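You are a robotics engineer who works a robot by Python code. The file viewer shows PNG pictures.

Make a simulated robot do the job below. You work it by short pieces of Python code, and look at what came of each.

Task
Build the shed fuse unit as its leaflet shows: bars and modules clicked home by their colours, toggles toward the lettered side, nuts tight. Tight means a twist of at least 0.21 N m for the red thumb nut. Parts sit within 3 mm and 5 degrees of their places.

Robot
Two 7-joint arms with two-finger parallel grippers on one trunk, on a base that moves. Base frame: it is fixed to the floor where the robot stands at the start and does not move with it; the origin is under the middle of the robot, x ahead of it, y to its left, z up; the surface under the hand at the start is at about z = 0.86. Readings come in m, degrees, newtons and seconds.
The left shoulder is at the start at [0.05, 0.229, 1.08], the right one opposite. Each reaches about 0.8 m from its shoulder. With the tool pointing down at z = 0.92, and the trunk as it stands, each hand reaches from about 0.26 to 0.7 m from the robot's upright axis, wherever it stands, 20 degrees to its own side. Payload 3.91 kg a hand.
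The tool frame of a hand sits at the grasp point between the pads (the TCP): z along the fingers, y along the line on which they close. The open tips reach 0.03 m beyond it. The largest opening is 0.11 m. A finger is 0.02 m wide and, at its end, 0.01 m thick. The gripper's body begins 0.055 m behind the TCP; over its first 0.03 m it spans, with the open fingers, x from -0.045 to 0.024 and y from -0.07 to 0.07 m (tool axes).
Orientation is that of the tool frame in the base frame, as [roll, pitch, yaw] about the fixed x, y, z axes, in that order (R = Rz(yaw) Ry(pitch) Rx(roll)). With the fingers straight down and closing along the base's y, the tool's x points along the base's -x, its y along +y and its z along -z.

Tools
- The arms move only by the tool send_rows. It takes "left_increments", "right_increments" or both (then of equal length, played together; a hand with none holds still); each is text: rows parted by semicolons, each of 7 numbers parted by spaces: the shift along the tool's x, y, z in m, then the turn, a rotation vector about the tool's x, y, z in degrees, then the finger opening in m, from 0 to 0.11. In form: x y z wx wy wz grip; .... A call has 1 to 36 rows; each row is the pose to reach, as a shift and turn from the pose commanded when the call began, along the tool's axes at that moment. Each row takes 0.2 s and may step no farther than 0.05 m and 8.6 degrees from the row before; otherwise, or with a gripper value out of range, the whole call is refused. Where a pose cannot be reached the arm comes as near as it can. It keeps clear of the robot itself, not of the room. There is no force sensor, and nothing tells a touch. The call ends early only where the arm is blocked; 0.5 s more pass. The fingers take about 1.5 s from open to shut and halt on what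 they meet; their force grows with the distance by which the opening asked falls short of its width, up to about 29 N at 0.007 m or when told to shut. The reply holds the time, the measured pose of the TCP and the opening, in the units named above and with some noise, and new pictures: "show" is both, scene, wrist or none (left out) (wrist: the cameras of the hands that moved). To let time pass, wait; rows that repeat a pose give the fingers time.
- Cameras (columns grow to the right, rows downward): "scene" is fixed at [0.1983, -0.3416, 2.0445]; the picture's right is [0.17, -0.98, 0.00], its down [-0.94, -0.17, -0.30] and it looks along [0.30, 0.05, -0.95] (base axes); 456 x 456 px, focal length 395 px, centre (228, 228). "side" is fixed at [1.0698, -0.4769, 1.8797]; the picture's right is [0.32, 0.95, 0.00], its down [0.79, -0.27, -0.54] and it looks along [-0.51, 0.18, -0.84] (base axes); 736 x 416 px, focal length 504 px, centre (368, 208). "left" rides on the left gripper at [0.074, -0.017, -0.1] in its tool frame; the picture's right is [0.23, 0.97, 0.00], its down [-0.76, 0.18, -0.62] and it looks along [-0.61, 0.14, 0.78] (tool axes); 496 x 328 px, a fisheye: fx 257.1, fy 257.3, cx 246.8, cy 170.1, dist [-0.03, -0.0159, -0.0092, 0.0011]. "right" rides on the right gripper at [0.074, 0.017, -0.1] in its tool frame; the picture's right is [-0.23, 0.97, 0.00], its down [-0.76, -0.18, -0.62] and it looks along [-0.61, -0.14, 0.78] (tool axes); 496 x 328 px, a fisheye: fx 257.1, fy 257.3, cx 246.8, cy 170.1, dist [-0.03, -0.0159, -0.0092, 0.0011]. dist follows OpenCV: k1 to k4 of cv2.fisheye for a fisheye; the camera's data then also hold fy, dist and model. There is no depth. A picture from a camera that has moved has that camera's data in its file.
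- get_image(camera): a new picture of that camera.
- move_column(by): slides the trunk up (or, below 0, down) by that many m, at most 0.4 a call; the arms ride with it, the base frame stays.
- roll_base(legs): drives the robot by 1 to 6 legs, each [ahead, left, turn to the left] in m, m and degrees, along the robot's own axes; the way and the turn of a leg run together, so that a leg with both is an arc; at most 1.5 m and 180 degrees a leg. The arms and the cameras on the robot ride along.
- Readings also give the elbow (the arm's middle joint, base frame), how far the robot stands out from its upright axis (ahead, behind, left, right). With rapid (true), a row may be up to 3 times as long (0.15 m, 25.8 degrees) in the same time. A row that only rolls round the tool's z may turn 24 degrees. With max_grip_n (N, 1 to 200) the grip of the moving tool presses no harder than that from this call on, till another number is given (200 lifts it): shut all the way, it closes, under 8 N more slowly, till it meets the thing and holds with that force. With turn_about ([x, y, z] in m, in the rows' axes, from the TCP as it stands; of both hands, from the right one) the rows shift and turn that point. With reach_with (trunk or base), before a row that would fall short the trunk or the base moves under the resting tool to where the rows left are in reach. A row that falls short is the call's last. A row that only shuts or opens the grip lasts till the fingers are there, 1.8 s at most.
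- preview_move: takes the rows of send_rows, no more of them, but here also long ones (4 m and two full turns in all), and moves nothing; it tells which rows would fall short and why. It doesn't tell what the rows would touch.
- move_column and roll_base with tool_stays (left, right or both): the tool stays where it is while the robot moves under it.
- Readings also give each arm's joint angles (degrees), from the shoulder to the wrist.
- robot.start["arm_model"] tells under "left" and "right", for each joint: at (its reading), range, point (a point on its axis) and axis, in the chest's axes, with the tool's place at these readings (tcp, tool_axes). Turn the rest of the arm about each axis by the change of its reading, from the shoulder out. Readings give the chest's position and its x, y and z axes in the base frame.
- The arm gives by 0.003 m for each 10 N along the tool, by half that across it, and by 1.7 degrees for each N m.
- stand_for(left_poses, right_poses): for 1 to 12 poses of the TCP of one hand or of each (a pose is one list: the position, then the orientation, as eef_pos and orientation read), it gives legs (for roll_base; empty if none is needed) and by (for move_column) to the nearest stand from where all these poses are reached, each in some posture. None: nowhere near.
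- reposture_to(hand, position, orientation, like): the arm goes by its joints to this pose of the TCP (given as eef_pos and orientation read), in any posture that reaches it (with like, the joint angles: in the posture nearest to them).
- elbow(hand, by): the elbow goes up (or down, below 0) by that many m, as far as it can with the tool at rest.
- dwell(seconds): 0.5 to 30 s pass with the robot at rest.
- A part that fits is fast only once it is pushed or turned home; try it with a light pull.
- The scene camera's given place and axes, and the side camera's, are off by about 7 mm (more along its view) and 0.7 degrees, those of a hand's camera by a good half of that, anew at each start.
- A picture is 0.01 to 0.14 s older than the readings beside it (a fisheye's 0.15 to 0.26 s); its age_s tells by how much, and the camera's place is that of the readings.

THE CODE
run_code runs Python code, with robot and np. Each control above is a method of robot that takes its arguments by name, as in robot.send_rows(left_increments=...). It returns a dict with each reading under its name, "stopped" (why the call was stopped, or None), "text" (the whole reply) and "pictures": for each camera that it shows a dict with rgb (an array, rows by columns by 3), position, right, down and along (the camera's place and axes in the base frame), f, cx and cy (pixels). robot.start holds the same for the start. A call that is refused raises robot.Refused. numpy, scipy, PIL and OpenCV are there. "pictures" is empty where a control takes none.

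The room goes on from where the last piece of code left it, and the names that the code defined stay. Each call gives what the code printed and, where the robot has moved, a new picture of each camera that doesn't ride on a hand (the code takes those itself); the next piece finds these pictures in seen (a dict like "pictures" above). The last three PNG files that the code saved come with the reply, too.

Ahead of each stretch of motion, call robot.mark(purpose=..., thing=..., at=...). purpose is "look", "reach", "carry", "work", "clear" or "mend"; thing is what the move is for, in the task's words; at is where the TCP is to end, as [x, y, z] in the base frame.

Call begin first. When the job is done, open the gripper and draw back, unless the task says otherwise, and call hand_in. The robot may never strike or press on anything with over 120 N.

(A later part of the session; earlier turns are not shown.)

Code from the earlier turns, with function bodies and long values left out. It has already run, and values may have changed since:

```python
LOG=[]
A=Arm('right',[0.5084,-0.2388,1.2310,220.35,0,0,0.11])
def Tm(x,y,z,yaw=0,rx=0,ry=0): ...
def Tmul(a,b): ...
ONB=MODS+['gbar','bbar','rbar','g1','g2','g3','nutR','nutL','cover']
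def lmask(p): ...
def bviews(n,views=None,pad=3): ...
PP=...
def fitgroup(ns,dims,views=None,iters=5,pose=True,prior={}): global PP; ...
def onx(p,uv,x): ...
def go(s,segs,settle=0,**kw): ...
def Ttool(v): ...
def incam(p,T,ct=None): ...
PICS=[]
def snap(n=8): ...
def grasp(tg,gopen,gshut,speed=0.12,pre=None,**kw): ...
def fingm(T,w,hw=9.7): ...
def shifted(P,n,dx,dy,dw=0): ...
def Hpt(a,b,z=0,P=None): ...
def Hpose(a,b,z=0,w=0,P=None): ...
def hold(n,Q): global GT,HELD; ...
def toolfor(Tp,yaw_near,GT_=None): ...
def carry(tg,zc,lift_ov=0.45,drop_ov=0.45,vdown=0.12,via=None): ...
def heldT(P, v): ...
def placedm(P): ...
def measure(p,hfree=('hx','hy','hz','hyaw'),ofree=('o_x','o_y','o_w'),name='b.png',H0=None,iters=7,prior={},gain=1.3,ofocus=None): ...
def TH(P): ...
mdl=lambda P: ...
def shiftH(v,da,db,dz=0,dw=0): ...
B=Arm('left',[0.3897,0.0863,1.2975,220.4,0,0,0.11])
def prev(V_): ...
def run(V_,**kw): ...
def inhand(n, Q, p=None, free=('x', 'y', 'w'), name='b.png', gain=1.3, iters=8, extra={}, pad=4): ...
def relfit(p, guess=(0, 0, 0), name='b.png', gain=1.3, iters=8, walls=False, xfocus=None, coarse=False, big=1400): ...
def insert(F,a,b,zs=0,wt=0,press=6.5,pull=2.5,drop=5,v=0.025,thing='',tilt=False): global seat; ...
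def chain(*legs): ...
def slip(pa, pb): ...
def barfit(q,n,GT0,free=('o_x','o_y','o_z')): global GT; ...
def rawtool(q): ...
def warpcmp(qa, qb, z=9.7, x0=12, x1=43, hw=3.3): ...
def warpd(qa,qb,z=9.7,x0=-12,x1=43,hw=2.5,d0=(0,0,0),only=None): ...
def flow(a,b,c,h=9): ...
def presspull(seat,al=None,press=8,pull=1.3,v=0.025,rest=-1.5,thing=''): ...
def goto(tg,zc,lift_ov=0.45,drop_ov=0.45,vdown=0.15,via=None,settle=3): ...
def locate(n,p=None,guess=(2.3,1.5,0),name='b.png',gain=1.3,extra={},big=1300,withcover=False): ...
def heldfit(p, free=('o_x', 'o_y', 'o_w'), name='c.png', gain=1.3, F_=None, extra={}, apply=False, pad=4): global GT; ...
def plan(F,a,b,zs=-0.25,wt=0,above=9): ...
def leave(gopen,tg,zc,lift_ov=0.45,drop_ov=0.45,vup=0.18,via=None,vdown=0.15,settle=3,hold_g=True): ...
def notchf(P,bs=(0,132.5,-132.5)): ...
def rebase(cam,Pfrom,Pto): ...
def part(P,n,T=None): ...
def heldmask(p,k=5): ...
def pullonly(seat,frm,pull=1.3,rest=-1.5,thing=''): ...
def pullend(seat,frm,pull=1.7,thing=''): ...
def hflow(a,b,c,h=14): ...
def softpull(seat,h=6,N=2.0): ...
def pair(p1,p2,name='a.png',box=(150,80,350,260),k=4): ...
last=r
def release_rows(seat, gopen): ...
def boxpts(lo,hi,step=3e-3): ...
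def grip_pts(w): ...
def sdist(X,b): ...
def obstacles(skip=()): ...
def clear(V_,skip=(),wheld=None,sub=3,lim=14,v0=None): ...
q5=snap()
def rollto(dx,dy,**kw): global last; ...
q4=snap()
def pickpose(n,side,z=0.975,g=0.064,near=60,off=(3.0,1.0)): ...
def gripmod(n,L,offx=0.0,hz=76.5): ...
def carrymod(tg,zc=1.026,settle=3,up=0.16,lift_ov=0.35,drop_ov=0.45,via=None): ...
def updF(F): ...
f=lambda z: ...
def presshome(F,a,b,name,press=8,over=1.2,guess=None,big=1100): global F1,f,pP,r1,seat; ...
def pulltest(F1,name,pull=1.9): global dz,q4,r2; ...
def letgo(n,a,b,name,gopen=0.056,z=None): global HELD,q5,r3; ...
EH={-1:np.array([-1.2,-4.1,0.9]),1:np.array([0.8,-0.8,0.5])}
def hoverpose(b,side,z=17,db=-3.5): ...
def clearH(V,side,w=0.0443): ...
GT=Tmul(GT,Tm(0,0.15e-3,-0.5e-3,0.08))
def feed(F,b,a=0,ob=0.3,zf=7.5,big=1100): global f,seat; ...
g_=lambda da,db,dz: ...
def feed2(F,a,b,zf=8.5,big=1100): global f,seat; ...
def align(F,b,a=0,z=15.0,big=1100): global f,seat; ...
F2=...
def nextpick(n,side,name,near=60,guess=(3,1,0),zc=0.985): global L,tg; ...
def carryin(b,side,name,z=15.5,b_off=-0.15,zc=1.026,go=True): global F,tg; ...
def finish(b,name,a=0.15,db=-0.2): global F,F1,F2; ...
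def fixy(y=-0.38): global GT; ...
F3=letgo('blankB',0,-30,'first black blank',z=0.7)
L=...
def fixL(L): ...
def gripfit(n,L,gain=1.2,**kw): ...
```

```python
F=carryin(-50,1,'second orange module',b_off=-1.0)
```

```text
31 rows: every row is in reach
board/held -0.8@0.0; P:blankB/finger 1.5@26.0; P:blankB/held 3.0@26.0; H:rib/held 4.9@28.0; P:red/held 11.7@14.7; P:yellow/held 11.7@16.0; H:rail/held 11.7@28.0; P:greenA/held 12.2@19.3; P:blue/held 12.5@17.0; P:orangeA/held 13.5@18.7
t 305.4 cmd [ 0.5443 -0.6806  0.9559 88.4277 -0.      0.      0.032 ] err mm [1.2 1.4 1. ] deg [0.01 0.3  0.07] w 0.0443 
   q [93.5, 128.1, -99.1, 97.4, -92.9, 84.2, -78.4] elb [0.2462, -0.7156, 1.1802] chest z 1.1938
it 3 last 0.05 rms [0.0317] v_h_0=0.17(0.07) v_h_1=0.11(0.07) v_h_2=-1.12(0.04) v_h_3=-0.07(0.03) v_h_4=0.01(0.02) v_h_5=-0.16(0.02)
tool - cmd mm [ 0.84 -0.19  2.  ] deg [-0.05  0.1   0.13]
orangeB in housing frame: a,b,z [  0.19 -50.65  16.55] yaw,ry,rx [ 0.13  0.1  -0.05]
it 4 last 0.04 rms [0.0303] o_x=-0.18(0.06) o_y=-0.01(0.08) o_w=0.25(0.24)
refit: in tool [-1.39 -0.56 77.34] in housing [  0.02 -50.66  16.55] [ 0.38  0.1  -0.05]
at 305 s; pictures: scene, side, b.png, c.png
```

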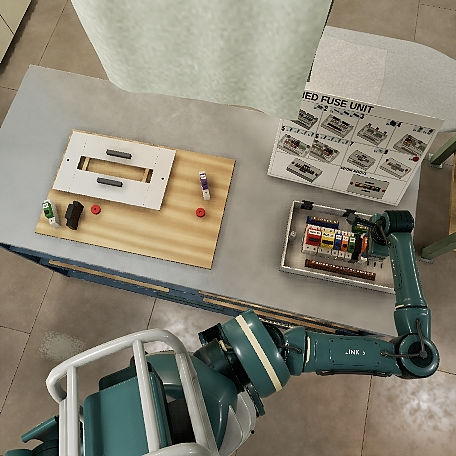

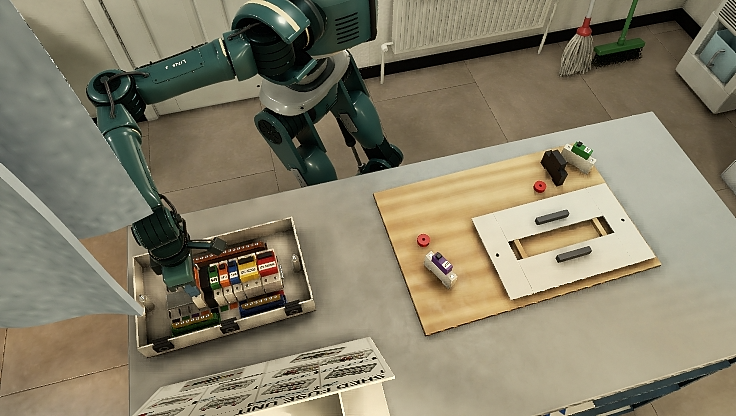

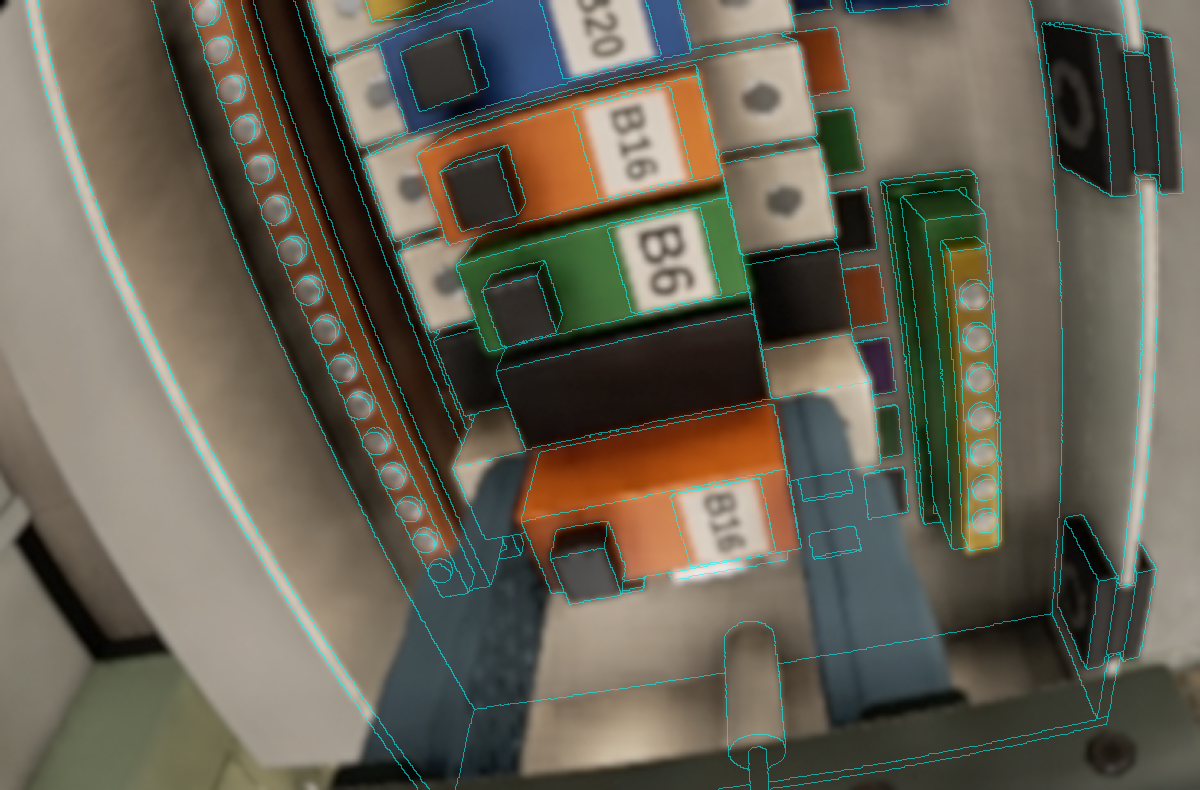

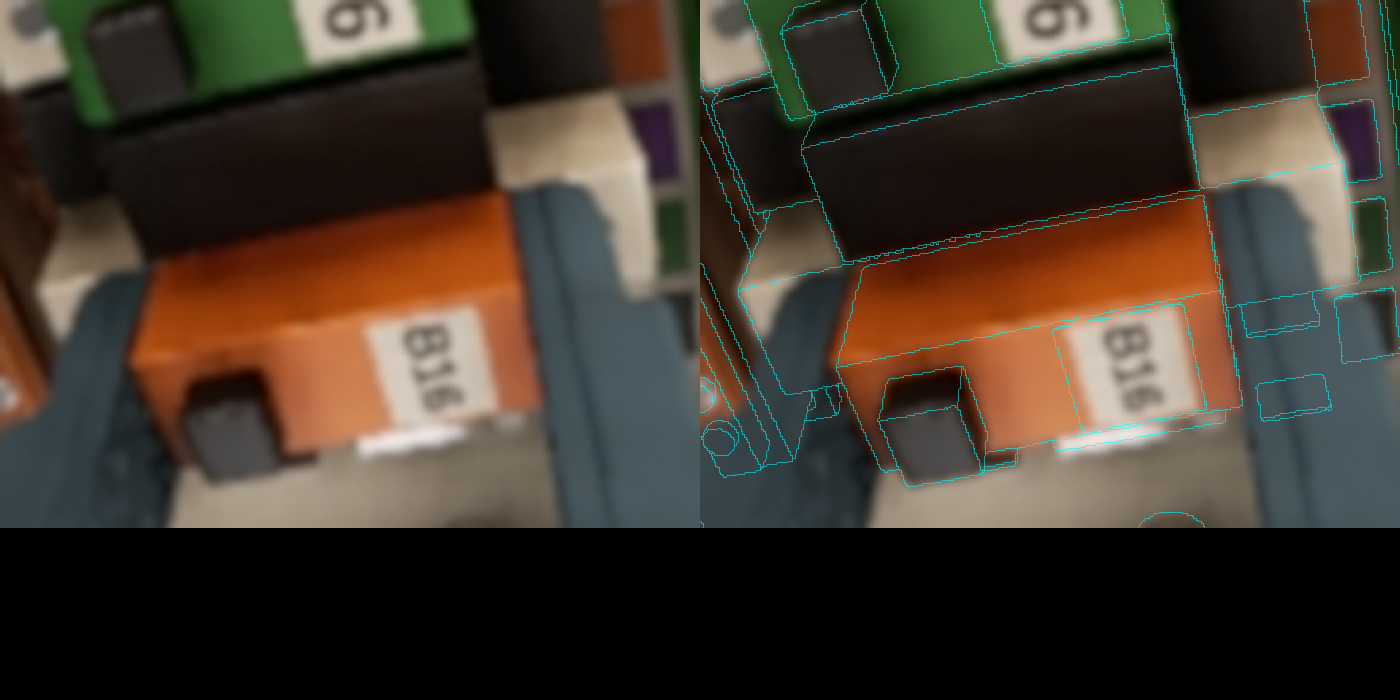

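```python
ok=finish(-50,'second orange module',a=0.25,db=-0.15); print(ok)
```

```text
t 306.7 cmd [ 0.5444 -0.6802  0.9478 88.4277 -0.      0.      0.032 ] err mm [1.  1.4 3.3] deg [-0.09  0.3   0.07] w 0.0443 
   q [94.0, 128.0, -100.3, 97.3, -93.3, 83.6, -78.3] elb [0.2494, -0.7115, 1.1739] chest z 1.1914
it 8 last 0.05 rms [0.0335] v_h_0=0.13(0.06) v_h_1=-2.98(0.07) v_h_2=3.78(0.04) v_h_3=-0.04(0.02) v_h_4=-0.10(0.02) v_h_5=-0.20(0.02)
tool - cmd mm [ 0.69 -0.26  1.45] deg [0.02 0.2  0.1 ]
orangeB in housing frame: a,b,z [ -0.04 -50.24   7.94] yaw,ry,rx [0.1  0.2  0.01]
t 308.4 cmd [ 0.5445 -0.6801  0.9329 88.4277  0.      0.      0.032 ] err mm [0.4 0.2 9.6] deg [-0.1   0.1  -0.03] w 0.0443 
   q [94.0, 127.7, -101.9, 96.7, -93.5, 81.8, -78.5] elb [0.2533, -0.7114, 1.1764] chest z 1.1918
it 8 last 0.04 rms [0.0342] v_h_0=-0.21(0.06) v_h_1=0.41(0.06) v_h_2=-0.20(0.03) v_h_3=-0.07(0.02) v_h_4=0.07(0.02) v_h_5=-0.08(0.02)
tool - cmd mm [ 0.57 -0.55  8.96] deg [-0.07  0.01  0.1 ]
orangeB in housing frame: a,b,z [  0.29 -50.56   0.51] yaw,ry,rx [ 0.1   0.01 -0.07]
it 5 last 0.03 rms [0.0353] v_h_0=-0.06(0.06) v_h_1=0.09(0.06) v_h_2=0.07(0.03) v_h_3=0.01(0.02) v_h_4=0.03(0.02) v_h_5=-0.07(0.02)
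tool - cmd mm [ 0.56 -0.65 -0.17] deg [0.02 0.01 0.08]
orangeB in housing frame: a,b,z [  0.28 -50.55   0.49] yaw,ry,rx [0.08 0.01 0.01]
t 309.5 reading moved [ 0.  -0.1  0. ] picture moved [-0.01  0.01 -0.02]
True
at 310 s; pictures: scene, side, b.png, c.png
```

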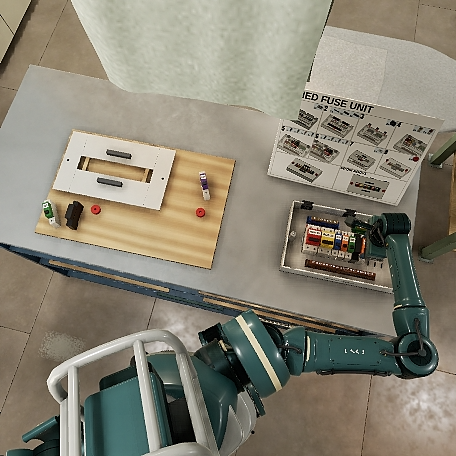

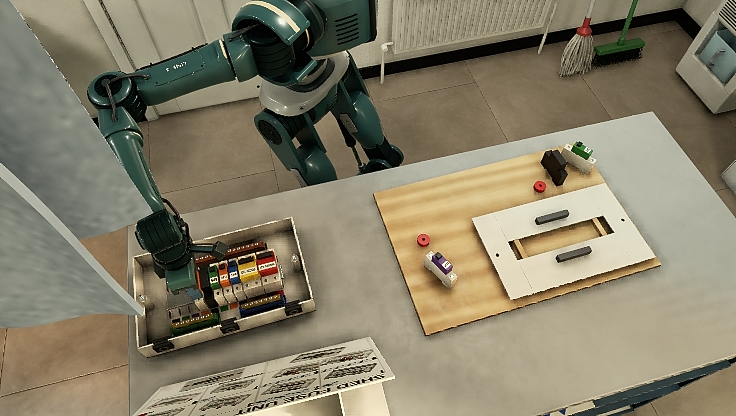

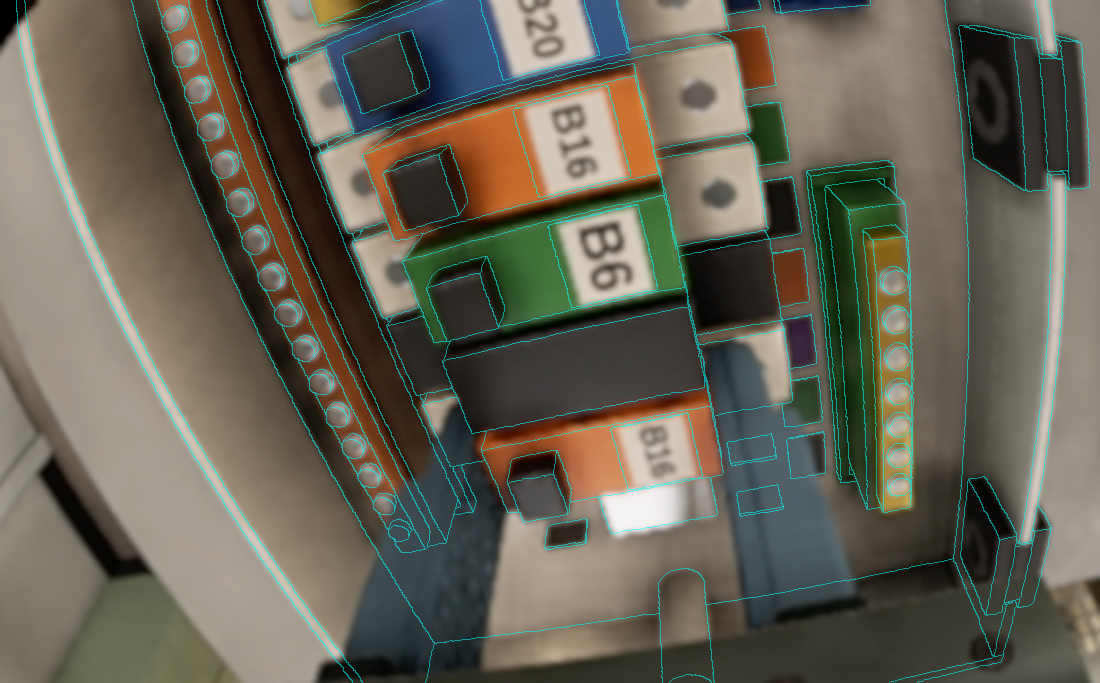

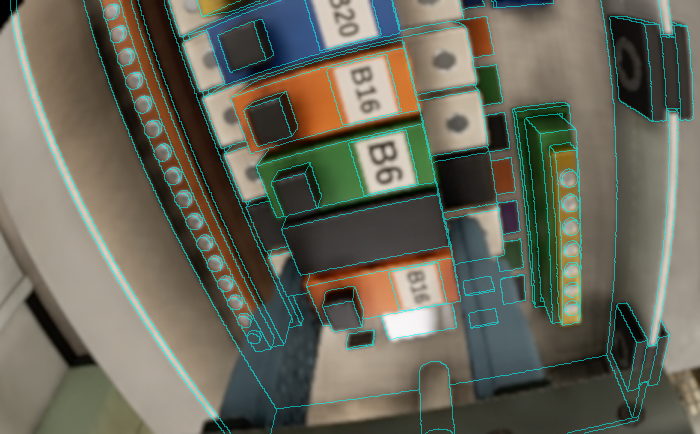

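```python
F3=letgo('orangeB',0,-50,'second orange module',z=0.7)
if (F3['Th'][1]-F2['Th'][1])[2]>0.0007: L=nextpick('purple',1,'purple module',near=90,guess=(3,0,0))
```

```text
it 8 last 0.31 rms [0.0348] v_h_0=0.19(0.06) v_h_1=-1.08(0.06) v_h_2=-1.05(0.03) v_h_3=-0.02(0.02) v_h_4=0.15(0.02) v_h_5=-0.05(0.02)
tool - cmd mm [1.45 0.63 0.99] deg [-0.04 -0.08  0.13]
t 310.7 w 0.0563 spring-back: reading [2.1 0.9 0.2] picture [0.85 1.3  1.16]
it 6 last 0.34 rms [0.0368] o_x=-0.00(0.10) o_y=0.07(0.22) o_z=-0.10(0.31) o_w=1.37(0.24)
orangeB left at [ -0.   -49.93   0.6    1.37]
18 rows: every row is in reach
P:blankB/finger 3.6@0.0; P:orangeB/finger 3.6@0.0
t 314.4 cmd [  0.6659  -0.1819   0.975  111.4601   0.       0.       0.064 ] err mm [0.4 2.5 0.7] deg [-0.35  0.08  0.14] w 0.0644 
   q [90.8, 51.3, -96.7, 76.5, -88.0, 84.4, -46.2] elb [0.5233, -0.4393, 1.1936] chest z 1.1952
it 7 last 0.57 rms [0.03] v_h_0=0.31(0.22) v_h_1=-2.18(0.26) v_h_2=-1.20(0.26) v_h_3=-0.01(0.08) v_h_4=-0.09(0.07) v_h_5=-0.19(0.06)
tool - cmd mm [ 2.78  2.43 -0.41] deg [-0.03  0.18  0.09]
it 3 last 0.02 rms [0.0324] purple_x=668.82(0.06) purple_y=-180.99(0.06) purple_w=21.68(0.19)
purple moved from the first estimate [np.float64(-0.03), np.float64(-0.06), np.float64(0.22)] cmd frame [ 666.39 -183.36  864.41] 21.59
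at 314 s; pictures: scene, side, b.png
```

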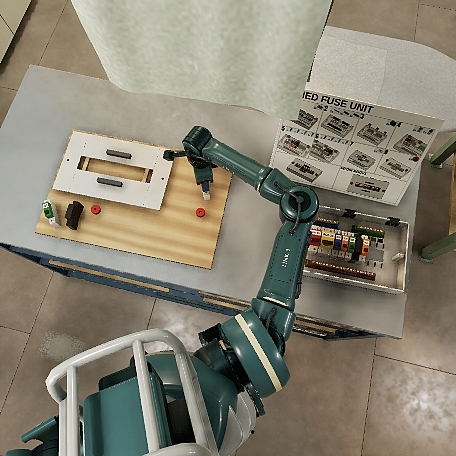

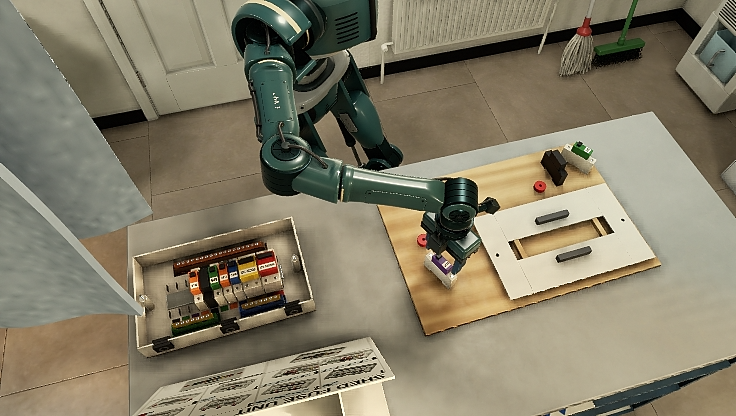

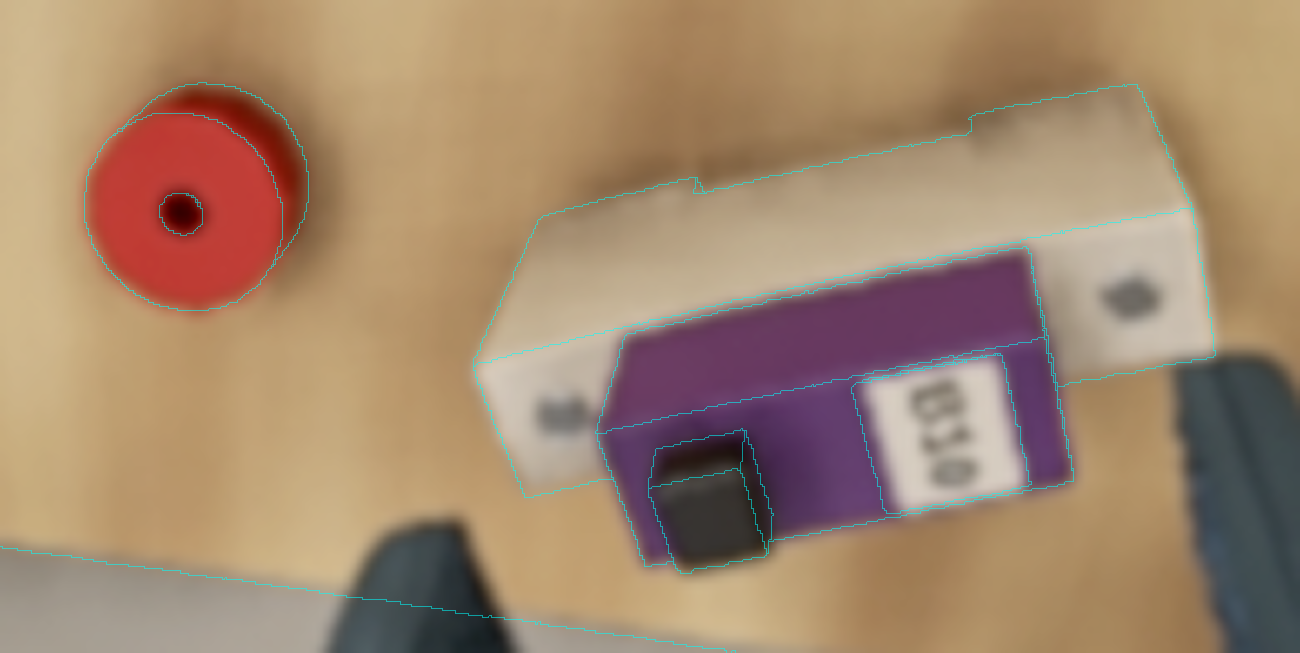

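```python
Q=gripfit('purple',L); EH[1]=np.array([0.65,-0.6,1.4]); V=carryin(-70,1,'purple module',go=False,b_off=-0.7)
```

```text
pos [ 666.39 -183.36  864.41] -> [ 666.38 -183.31  864.5 ]
purple/finger 3.3@1.0
t 316.5 cmd [  0.6669  -0.1831   0.941  111.5894   0.       0.       0.032 ] err mm [1.3 0.5 1.6] deg [-0.09 -0.04 -0.09] w 0.0441 
   q [87.2, 51.0, -97.4, 75.5, -89.4, 80.4, -46.7] elb [0.5251, -0.44, 1.1824] chest z 1.1952
it 7 last 0.07 rms [0.0284] purple_x=665.98(0.06) purple_y=-182.04(0.11) purple_z=-0.09(0.18) purple_w=22.09(0.12)
in hand: origin [ 1.32 -0.46 77.1 ] 
 [[ 0.0087  1.      0.    ]
 [ 1.     -0.0087  0.    ]
 [ 0.      0.     -1.    ]]
it 5 last 0.06 rms [0.0285] purple_x=665.99(0.05) purple_y=-182.12(0.04) purple_w=22.09(0.12)
in hand: origin [ 1.24 -0.48 77.23] 
 [[ 0.0087  1.      0.    ]
 [ 1.     -0.0087  0.    ]
 [ 0.      0.     -1.    ]]
26 rows: every row is in reach
board/held -0.2@0.0; P:orangeB/held 2.7@21.0; P:orangeB/finger 3.6@21.0; H:rib/held 4.9@23.0; H:rail/held 11.7@23.0; P:red/held 12.2@11.7; P:yellow/held 12.2@12.0; P:blue/held 12.2@12.7; P:orangeA/held 12.2@13.0; P:greenA/held 12.2@13.3
at 317 s; pictures: scene, side, b.png
```

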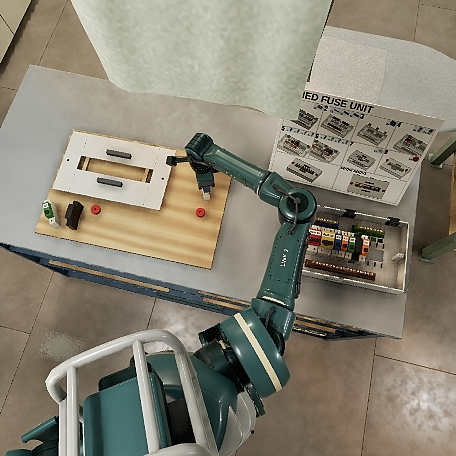

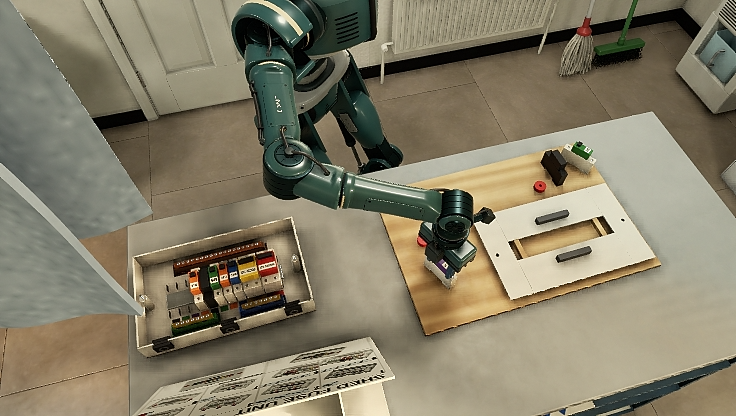

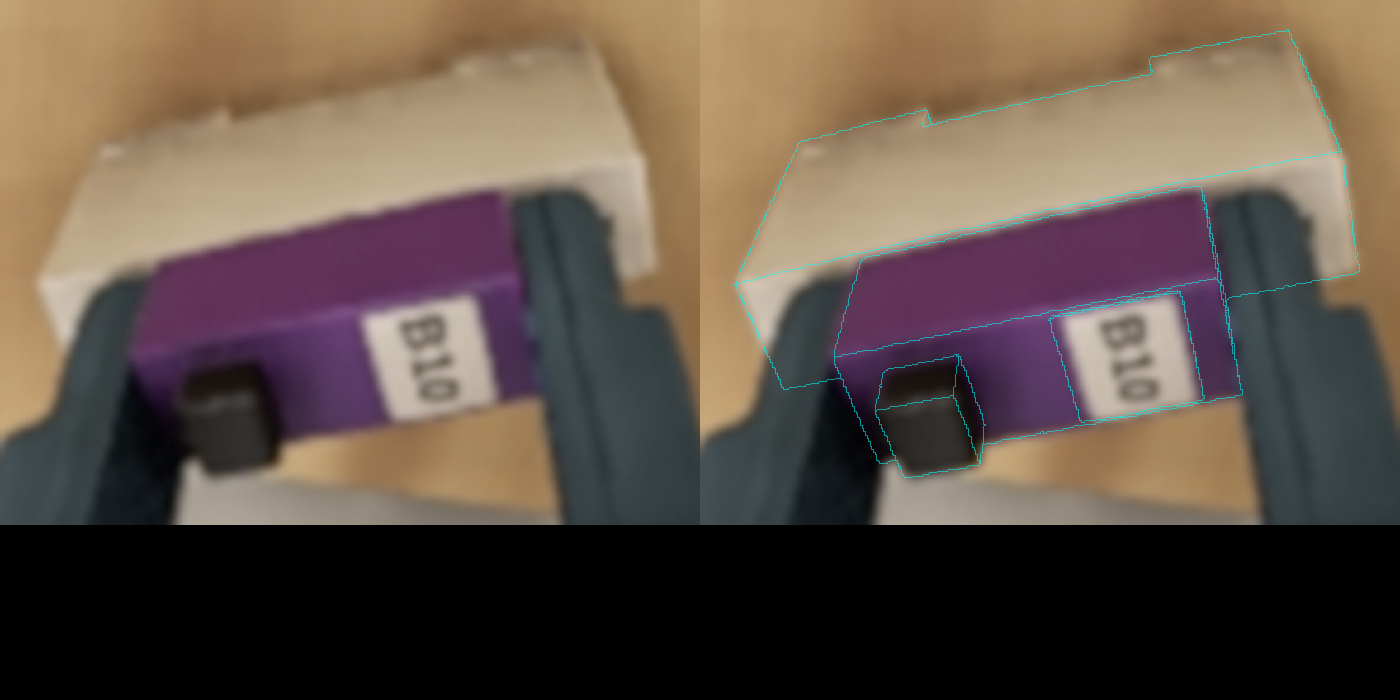

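```python
GT=Tmul(GT,Tm(0,0,0,-0.25)); F=carryin(-70,1,'purple module',b_off=-0.7)
```

```text
26 rows: every row is in reach
board/held -0.2@0.0; P:orangeB/held 2.7@21.0; P:orangeB/finger 3.7@21.0; H:rib/held 4.9@23.0; H:rail/held 11.7@23.0; P:red/held 12.2@11.7; P:yellow/held 12.2@12.0; P:blue/held 12.2@12.7; P:orangeA/held 12.2@13.0; P:greenA/held 12.2@13.3
t 321.8 cmd [ 0.5435 -0.7029  0.9553 88.1531 -0.      0.      0.032 ] err mm [2.9 1.7 0.7] deg [-0.29  0.31  0.15] w 0.0441 
   q [97.5, 128.8, -99.5, 93.7, -95.1, 87.0, -82.5] elb [0.2435, -0.7109, 1.1647] chest z 1.1939
it 7 last 0.05 rms [0.0291] v_h_0=0.35(0.07) v_h_1=-1.45(0.07) v_h_2=-0.64(0.03) v_h_3=-0.23(0.02) v_h_4=0.07(0.02) v_h_5=-0.24(0.02)
tool - cmd mm [1.46 0.34 1.32] deg [-0.19  0.15  0.24]
purple in housing frame: a,b,z [  0.59 -70.    15.42] yaw,ry,rx [ 0.24  0.14 -0.2 ]
it 6 last 0.04 rms [0.0419] o_x=-0.06(0.07) o_y=-0.44(0.08) o_w=0.00(0.23)
refit: in tool [ 0.8  -0.44 77.23] in housing [  0.52 -70.44  15.42] [ 0.24  0.14 -0.2 ]
at 322 s; pictures: scene, side, b.png, c.png
```

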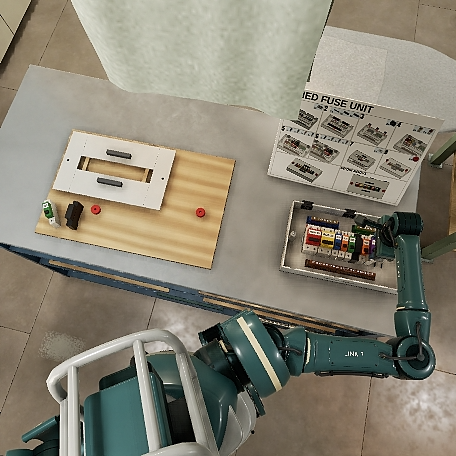

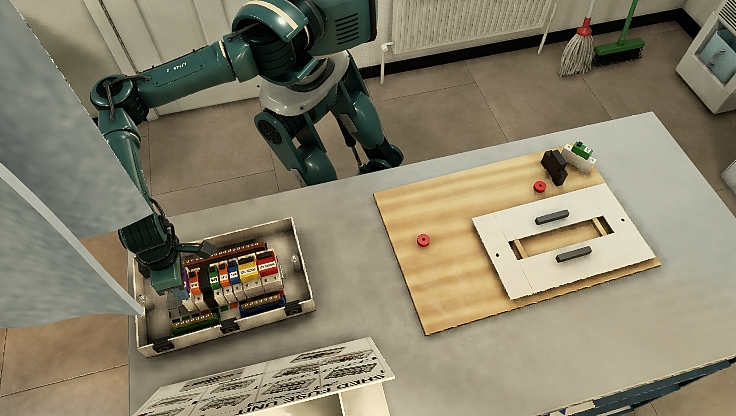

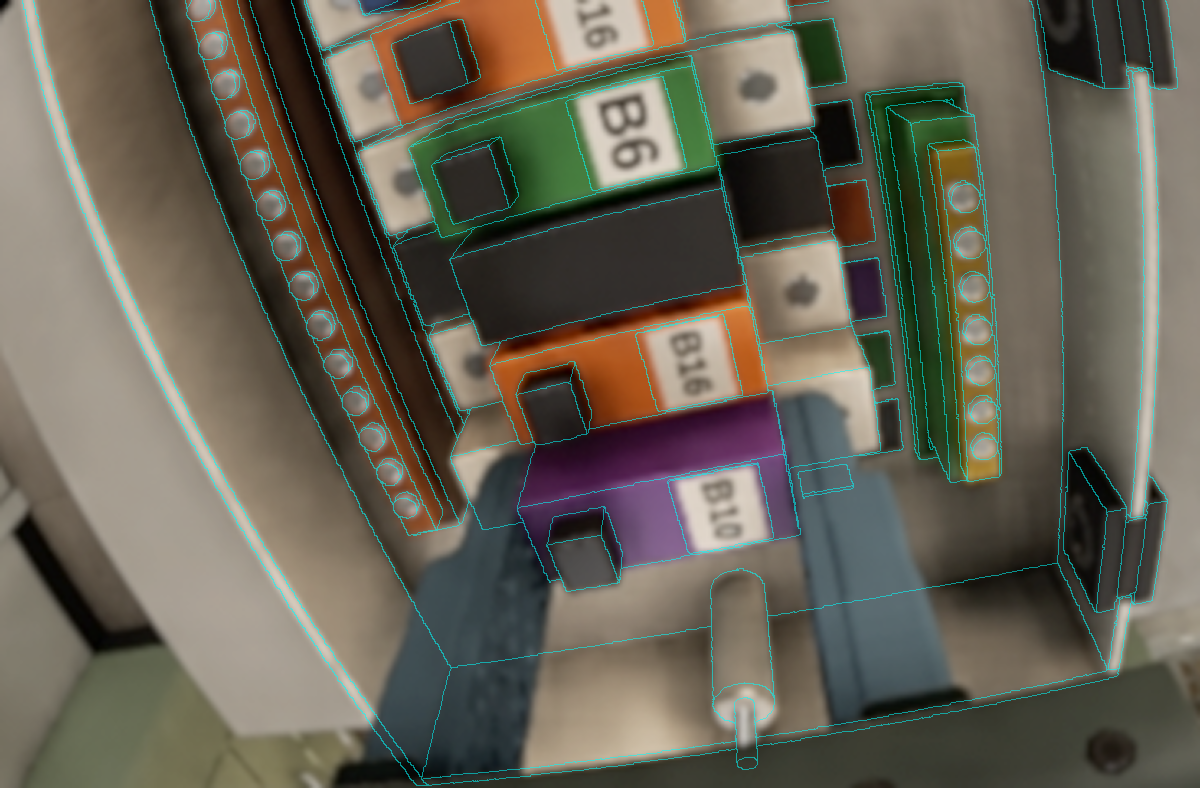

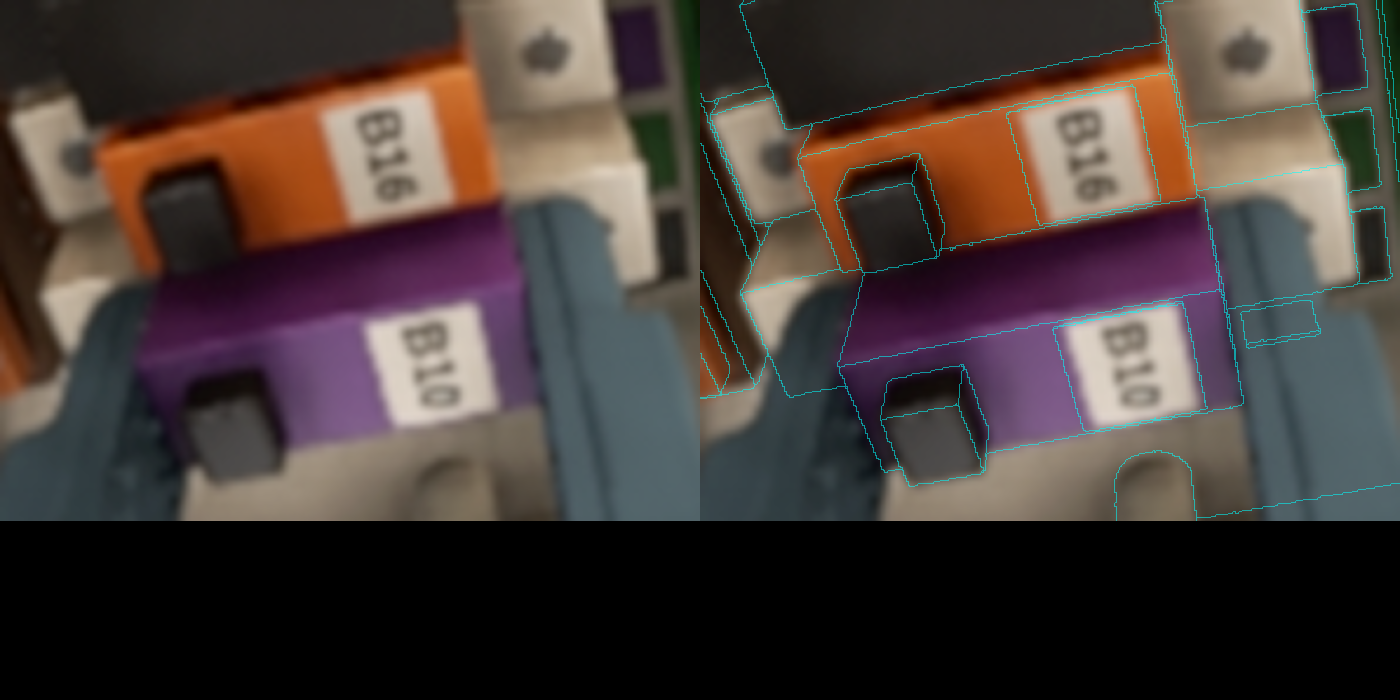

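```python
ok=finish(-70,'purple module',a=0.25,db=-0.1); print(ok)
```

```text
t 323.3 cmd [ 0.5433 -0.703   0.9484 87.9168 -0.      0.      0.032 ] err mm [1.1 0.8 1.9] deg [-0.19  0.31 -0.22] w 0.0441 
   q [97.6, 128.9, -100.7, 93.5, -95.2, 85.8, -82.1] elb [0.2462, -0.7094, 1.1673] chest z 1.1939
it 5 last 0.08 rms [0.0281] v_h_0=0.05(0.06) v_h_1=-0.20(0.06) v_h_2=0.13(0.03) v_h_3=-0.21(0.02) v_h_4=-0.10(0.02) v_h_5=-0.09(0.02)
tool - cmd mm [1.21 0.11 1.71] deg [-0.17  0.19  0.01]
purple in housing frame: a,b,z [  0.06 -70.29   8.88] yaw,ry,rx [-0.23  0.18 -0.17]
t 325.0 cmd [ 0.5434 -0.7028  0.9325 87.9168  0.      0.      0.032 ] err mm [2.4 0.6 9.7] deg [-0.   -0.1  -0.12] w 0.0441 
   q [97.7, 128.6, -102.5, 92.9, -95.2, 84.0, -82.3] elb [0.2498, -0.7106, 1.1669] chest z 1.193
it 7 last 0.07 rms [0.0308] v_h_0=-0.25(0.06) v_h_1=0.16(0.05) v_h_2=-0.41(0.03) v_h_3=-0.13(0.02) v_h_4=0.06(0.02) v_h_5=0.04(0.02)
tool - cmd mm [1.07 0.05 9.31] deg [-0.14 -0.03  0.01]
purple in housing frame: a,b,z [  0.34 -70.11   0.6 ] yaw,ry,rx [-0.23 -0.03 -0.14]
it 8 last 0.09 rms [0.0301] v_h_0=0.01(0.06) v_h_1=-0.28(0.06) v_h_2=0.02(0.03) v_h_3=-0.13(0.02) v_h_4=0.03(0.02) v_h_5=-0.00(0.02)
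tool - cmd mm [1.13 0.01 0.1 ] deg [-0.13  0.01  0.02]
purple in housing frame: a,b,z [  0.35 -70.14   0.6 ] yaw,ry,rx [-0.21  0.01 -0.13]
t 326.1 reading moved [0.1 0.  0. ] picture moved [ 0.01 -0.02 -0.01]
True
at 326 s; pictures: scene, side, b.png, c.png
```

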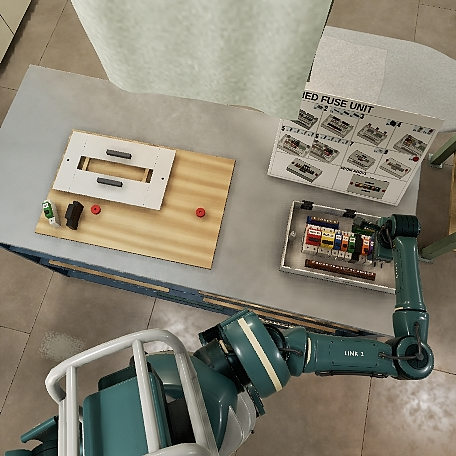

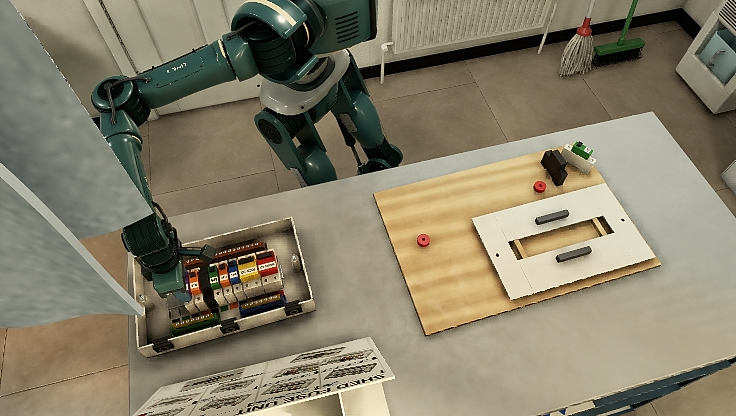

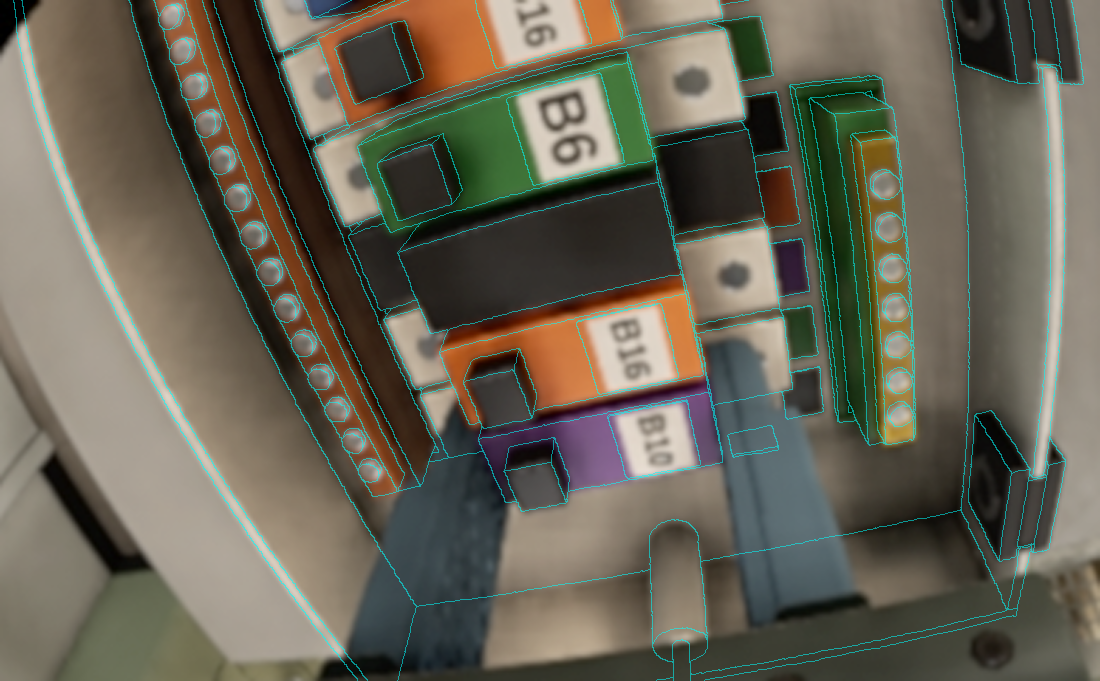

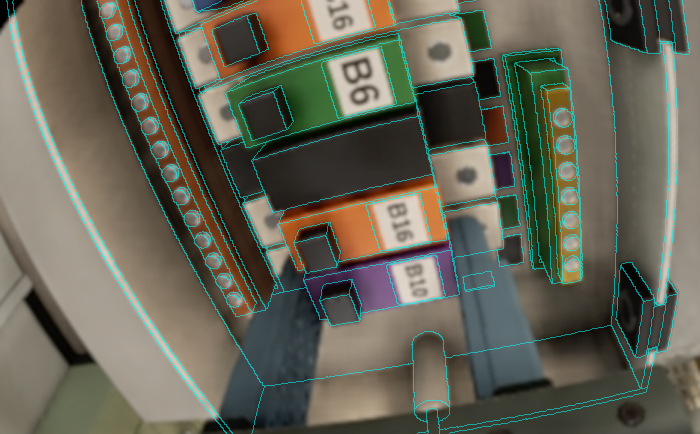

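```python
F3=letgo('purple',0,-70,'purple module',z=0.7)
def reach(v,dy,dx=0):
    v=np.array(v,float); v[1]-=dy; v[0]-=dx; up=A.W(z=1.03)
    V_=np.vstack([up,A.W(v,z=max(v[2],0.99)),v]); t=robot.preview_move(right_increments=A.rows(V_))['text']
    return 'ok' if t.startswith('every row') else t[:150]
T_={'greenB hi':[0.496,0.261,1.026,120.8,0,0,.05],'greenB':[0.496,0.261,0.94,120.8,0,0,.05],'slot9 hi':[0.543,-0.726,1.026,88,0,0,.05],'slot10 hi':[0.5425,-0.746,1.026,88,0,0,.05],'slot10':[0.5425,-0.743,0.93,88,0,0,.05],
 'cover':[0.626,0.114,0.91,88,0,0,.05],'studR':[0.541,-0.789,0.94,0,0,0,.05],'studR hi':[0.541,-0.789,0.98,0,0,0,.05]}
for dy in(0.125,0.135,0.145,0.155):
    print(dy,{k:(x if x=='ok' else 'NO') for k,x in ((k,reach(v,dy)) for k,v in T_.items())})
print(reach(T_['greenB'],0.12)); print(reach(T_['studR'],0.145))
```

```text
it 6 last 0.06 rms [0.033] v_h_0=-0.23(0.06) v_h_1=0.06(0.05) v_h_2=-0.24(0.03) v_h_3=-0.08(0.02) v_h_4=0.11(0.02) v_h_5=0.08(0.02)
tool - cmd mm [ 1.14 -0.03  1.43] deg [-0.12 -0.11  0.01]
t 326.9 w 0.0563 spring-back: reading [-0.9  0.8  2. ] picture [ 0.01 -0.04  1.33]
it 6 last 1.3 rms [0.0457] o_x=-0.10(0.14) o_y=0.03(0.32) o_z=-0.44(0.49) o_w=0.35(0.30)
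purple left at [ -0.1  -69.97   0.26   0.35]
0.125 {'greenB hi': 'ok', 'greenB': 'ok', 'slot9 hi': 'ok', 'slot10 hi': 'ok', 'slot10': 'ok', 'cover': 'ok', 'studR': 'ok', 'studR hi': 'ok'}
0.135 {'greenB hi': 'ok', 'greenB': 'ok', 'slot9 hi': 'ok', 'slot10 hi': 'ok', 'slot10': 'ok', 'cover': 'ok', 'studR': 'NO', 'studR hi': 'ok'}
0.145 {'greenB hi': 'ok', 'greenB': 'ok', 'slot9 hi': 'ok', 'slot10 hi': 'ok', 'slot10': 'ok', 'cover': 'ok', 'studR': 'NO', 'studR hi': 'NO'}
0.155 {'greenB hi': 'ok', 'greenB': 'ok', 'slot9 hi': 'ok', 'slot10 hi': 'ok', 'slot10': 'ok', 'cover': 'ok', 'studR': 'NO', 'studR hi': 'NO'}
right hand would fall short: row 3 (row 3: the arm is stretched; short by 0.03 m and 0.0 degrees; no clear posture reaches the last pose from here; it
right hand would fall short: row 2, 3 (row 2: the arm is stretched; short by 0.012 m and 4.0 degrees; no clear posture reaches the last pose from here
at 327 s; pictures: scene, side, b.png
```

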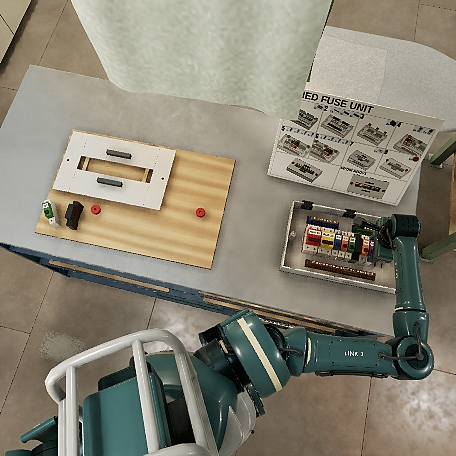

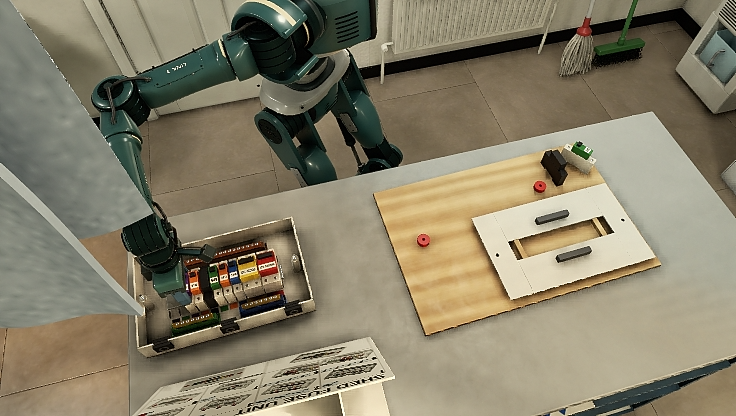

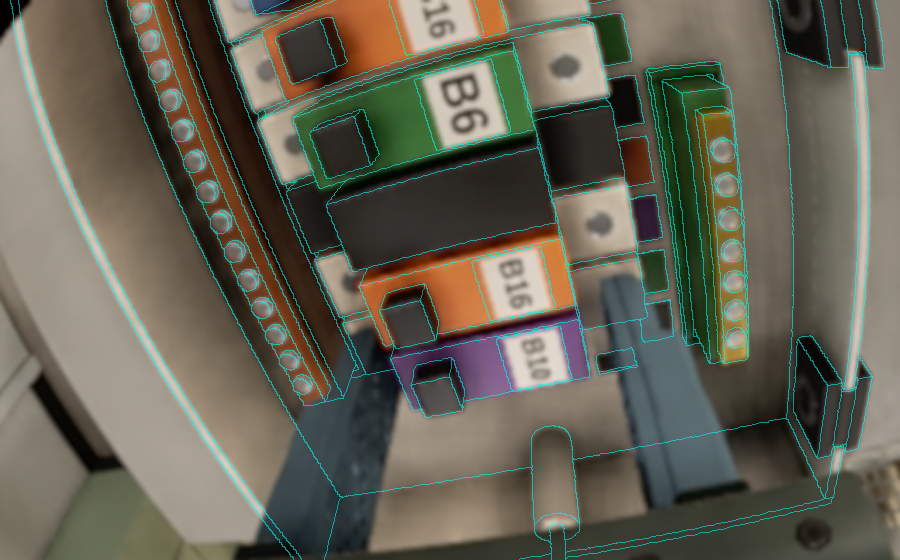

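```python
tg=pickpose('greenB',1,near=100,z=0.98,off=(3,2)); via=A.W(tg,dy=-0.145); print(tg)
V=goto(via,0.985,lift_ov=0.25,drop_ov=0.5,settle=0)
if prev(V):
    clear(V); robot.mark(purpose='reach',thing='second green module',at=[tg[0],tg[1],0.941]); run(V); e0=A.e.copy(); er0=A.er.copy()
    r=rollto(0,0.145); print('before',e0,er0)
```

```text
[  0.496    0.2597   0.98   120.8326   0.       0.       0.064 ]
22 rows: every row is in reach
P:purple/finger 3.3@0.0; P:orangeB/finger 3.9@0.0
t 331.9 cmd [  0.496    0.1147   0.98   120.8326   0.       0.       0.064 ] err mm [1.3 0.8 0.4] deg [ 0.07  0.27 -0.23] w 0.0633 
   q [89.3, -2.8, -96.2, 37.8, -85.3, 85.6, -39.8] elb [0.4309, -0.1789, 1.1927] chest z 1.1972
t 333.8 base [ 0.0304 -0.2618 40.2   ] -> [ 0.0286 -0.1157 40.4   ] stopped None A.v [  0.4929   0.2624   0.98   121.0326   0.       0.       0.064 ] read [0.4969, 0.2607, 0.9798] [-179.9, 0.1, 120.9] chest [0.0305, -0.1148, 1.1979]
before [0.0013 0.0008 0.0004] [ 0.0698  0.2741 -0.2323]
at 334 s; pictures: scene, side
```

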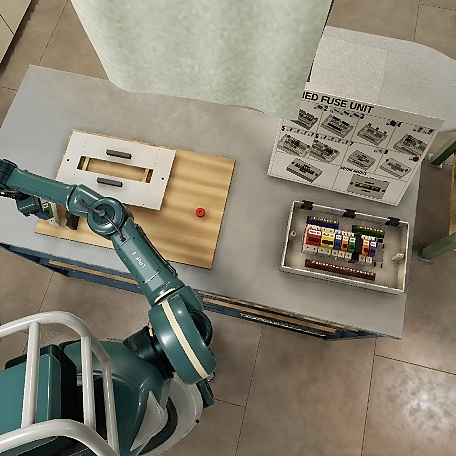

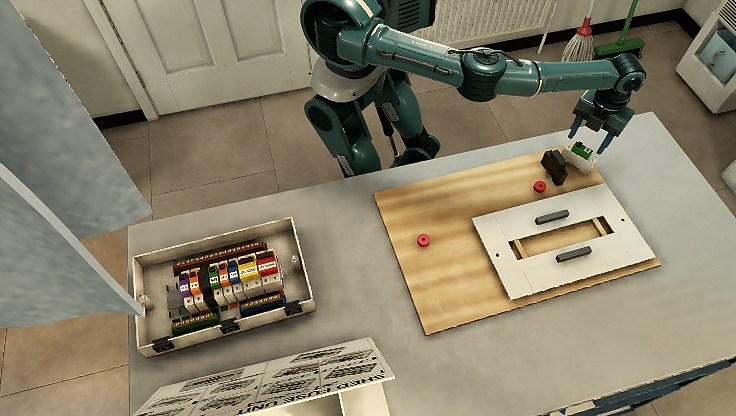

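```python
for s_,v,r_ in LOG[-8:]+[(0,0,last)]: print(r_['time'],r_['robot x, y, heading'],r_['chest position'],np.degrees(np.arctan2(r_['chest axes'][0][1],r_['chest axes'][0][0])).round(3),r_['left_eef_pos'],r_['left_orientation'])
E_=np.array([[*(np.array(r_['right_eef_pos'])-v[:3])*1e3,(r_['right_orientation'][2]-v[3]+180)%360-180] for s_,v,r_ in LOG if r_['time']>176 and v[1]>-0.3]); print(E_.mean(0),E_.std(0))
E_=np.array([[*(np.array(r_['right_eef_pos'])-v[:3])*1e3,(r_['right_orientation'][2]-v[3]+180)%360-180] for s_,v,r_ in LOG if r_['time']>176 and v[1]<-0.5]); print(E_.mean(0),E_.std(0))
```

```text
314.4 [0.0304, -0.2618, 40.2] [0.0309, -0.2601, 1.1952] 40.332 [0.149, 0.2905, 1.27] [-180.0, -0.1, -104.8]
316.5 [0.0304, -0.2618, 40.2] [0.0306, -0.2601, 1.1952] 40.332 [0.1487, 0.2905, 1.27] [-179.9, -0.1, -104.8]
321.8 [0.0304, -0.2618, 40.2] [0.0302, -0.2617, 1.1939] 40.328 [0.1491, 0.2905, 1.27] [-180.0, -0.1, -104.8]
323.3 [0.0304, -0.2618, 40.2] [0.0302, -0.2616, 1.1939] 40.328 [0.1491, 0.2905, 1.27] [-180.0, -0.1, -104.8]
325.0 [0.0304, -0.2618, 40.2] [0.0294, -0.2606, 1.193] 40.323 [0.1484, 0.2902, 1.2683] [-179.7, -0.2, -104.7]
326.1 [0.0304, -0.2618, 40.2] [0.0312, -0.2609, 1.197] 40.332 [0.1501, 0.2901, 1.2697] [-179.9, 0.0, -104.7]
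326.9 [0.0304, -0.2618, 40.2] [0.031, -0.2608, 1.1971] 40.328 [0.15, 0.2901, 1.2695] [-179.9, 0.0, -104.7]
331.9 [0.0304, -0.2618, 40.2] [0.031, -0.2609, 1.1972] 40.323 [0.15, 0.2901, 1.2695] [-179.9, 0.0, -104.7]
333.8 [0.0286, -0.1157, 40.4] [0.0305, -0.1148, 1.1979] 40.332 [0.148, 0.4341, 1.269] [-179.9, -0.1, -104.7]
[ 1.228   0.822   0.9808 -0.0879] [0.7517 0.7627 0.7089 0.1402]
[ 1.1539  0.6714  2.8983 -0.0602] [0.677  0.6941 3.3956 0.1247]
at 334 s; pictures: none, as the robot has not moved
```

```python
A.v=np.array(via); A.v[0]-=0.0002; A.v[1]+=0.1454; B.v[:3]=[0.1485,0.4345,1.27]; B.v[3]=-104.75
p=snap(); L=locate('greenB',guess=(3,2,0))
```

```text
it 7 last 0.56 rms [0.0286] v_h_0=1.70(0.22) v_h_1=2.00(0.23) v_h_2=0.91(0.17) v_h_3=0.09(0.06) v_h_4=-0.42(0.06) v_h_5=0.15(0.06)
tool - cmd mm [4.3  0.35 0.42] deg [ 0.01  0.25 -0.38]
it 3 last 0.06 rms [0.0343] greenB_x=498.94(0.07) greenB_y=261.70(0.07) greenB_w=30.23(0.20)
greenB moved from the first estimate [np.float64(-0.08), np.float64(-0.01), np.float64(-0.61)] cmd frame [495.14 261.33 863.57] 30.61
at 334 s; pictures: b.png
```

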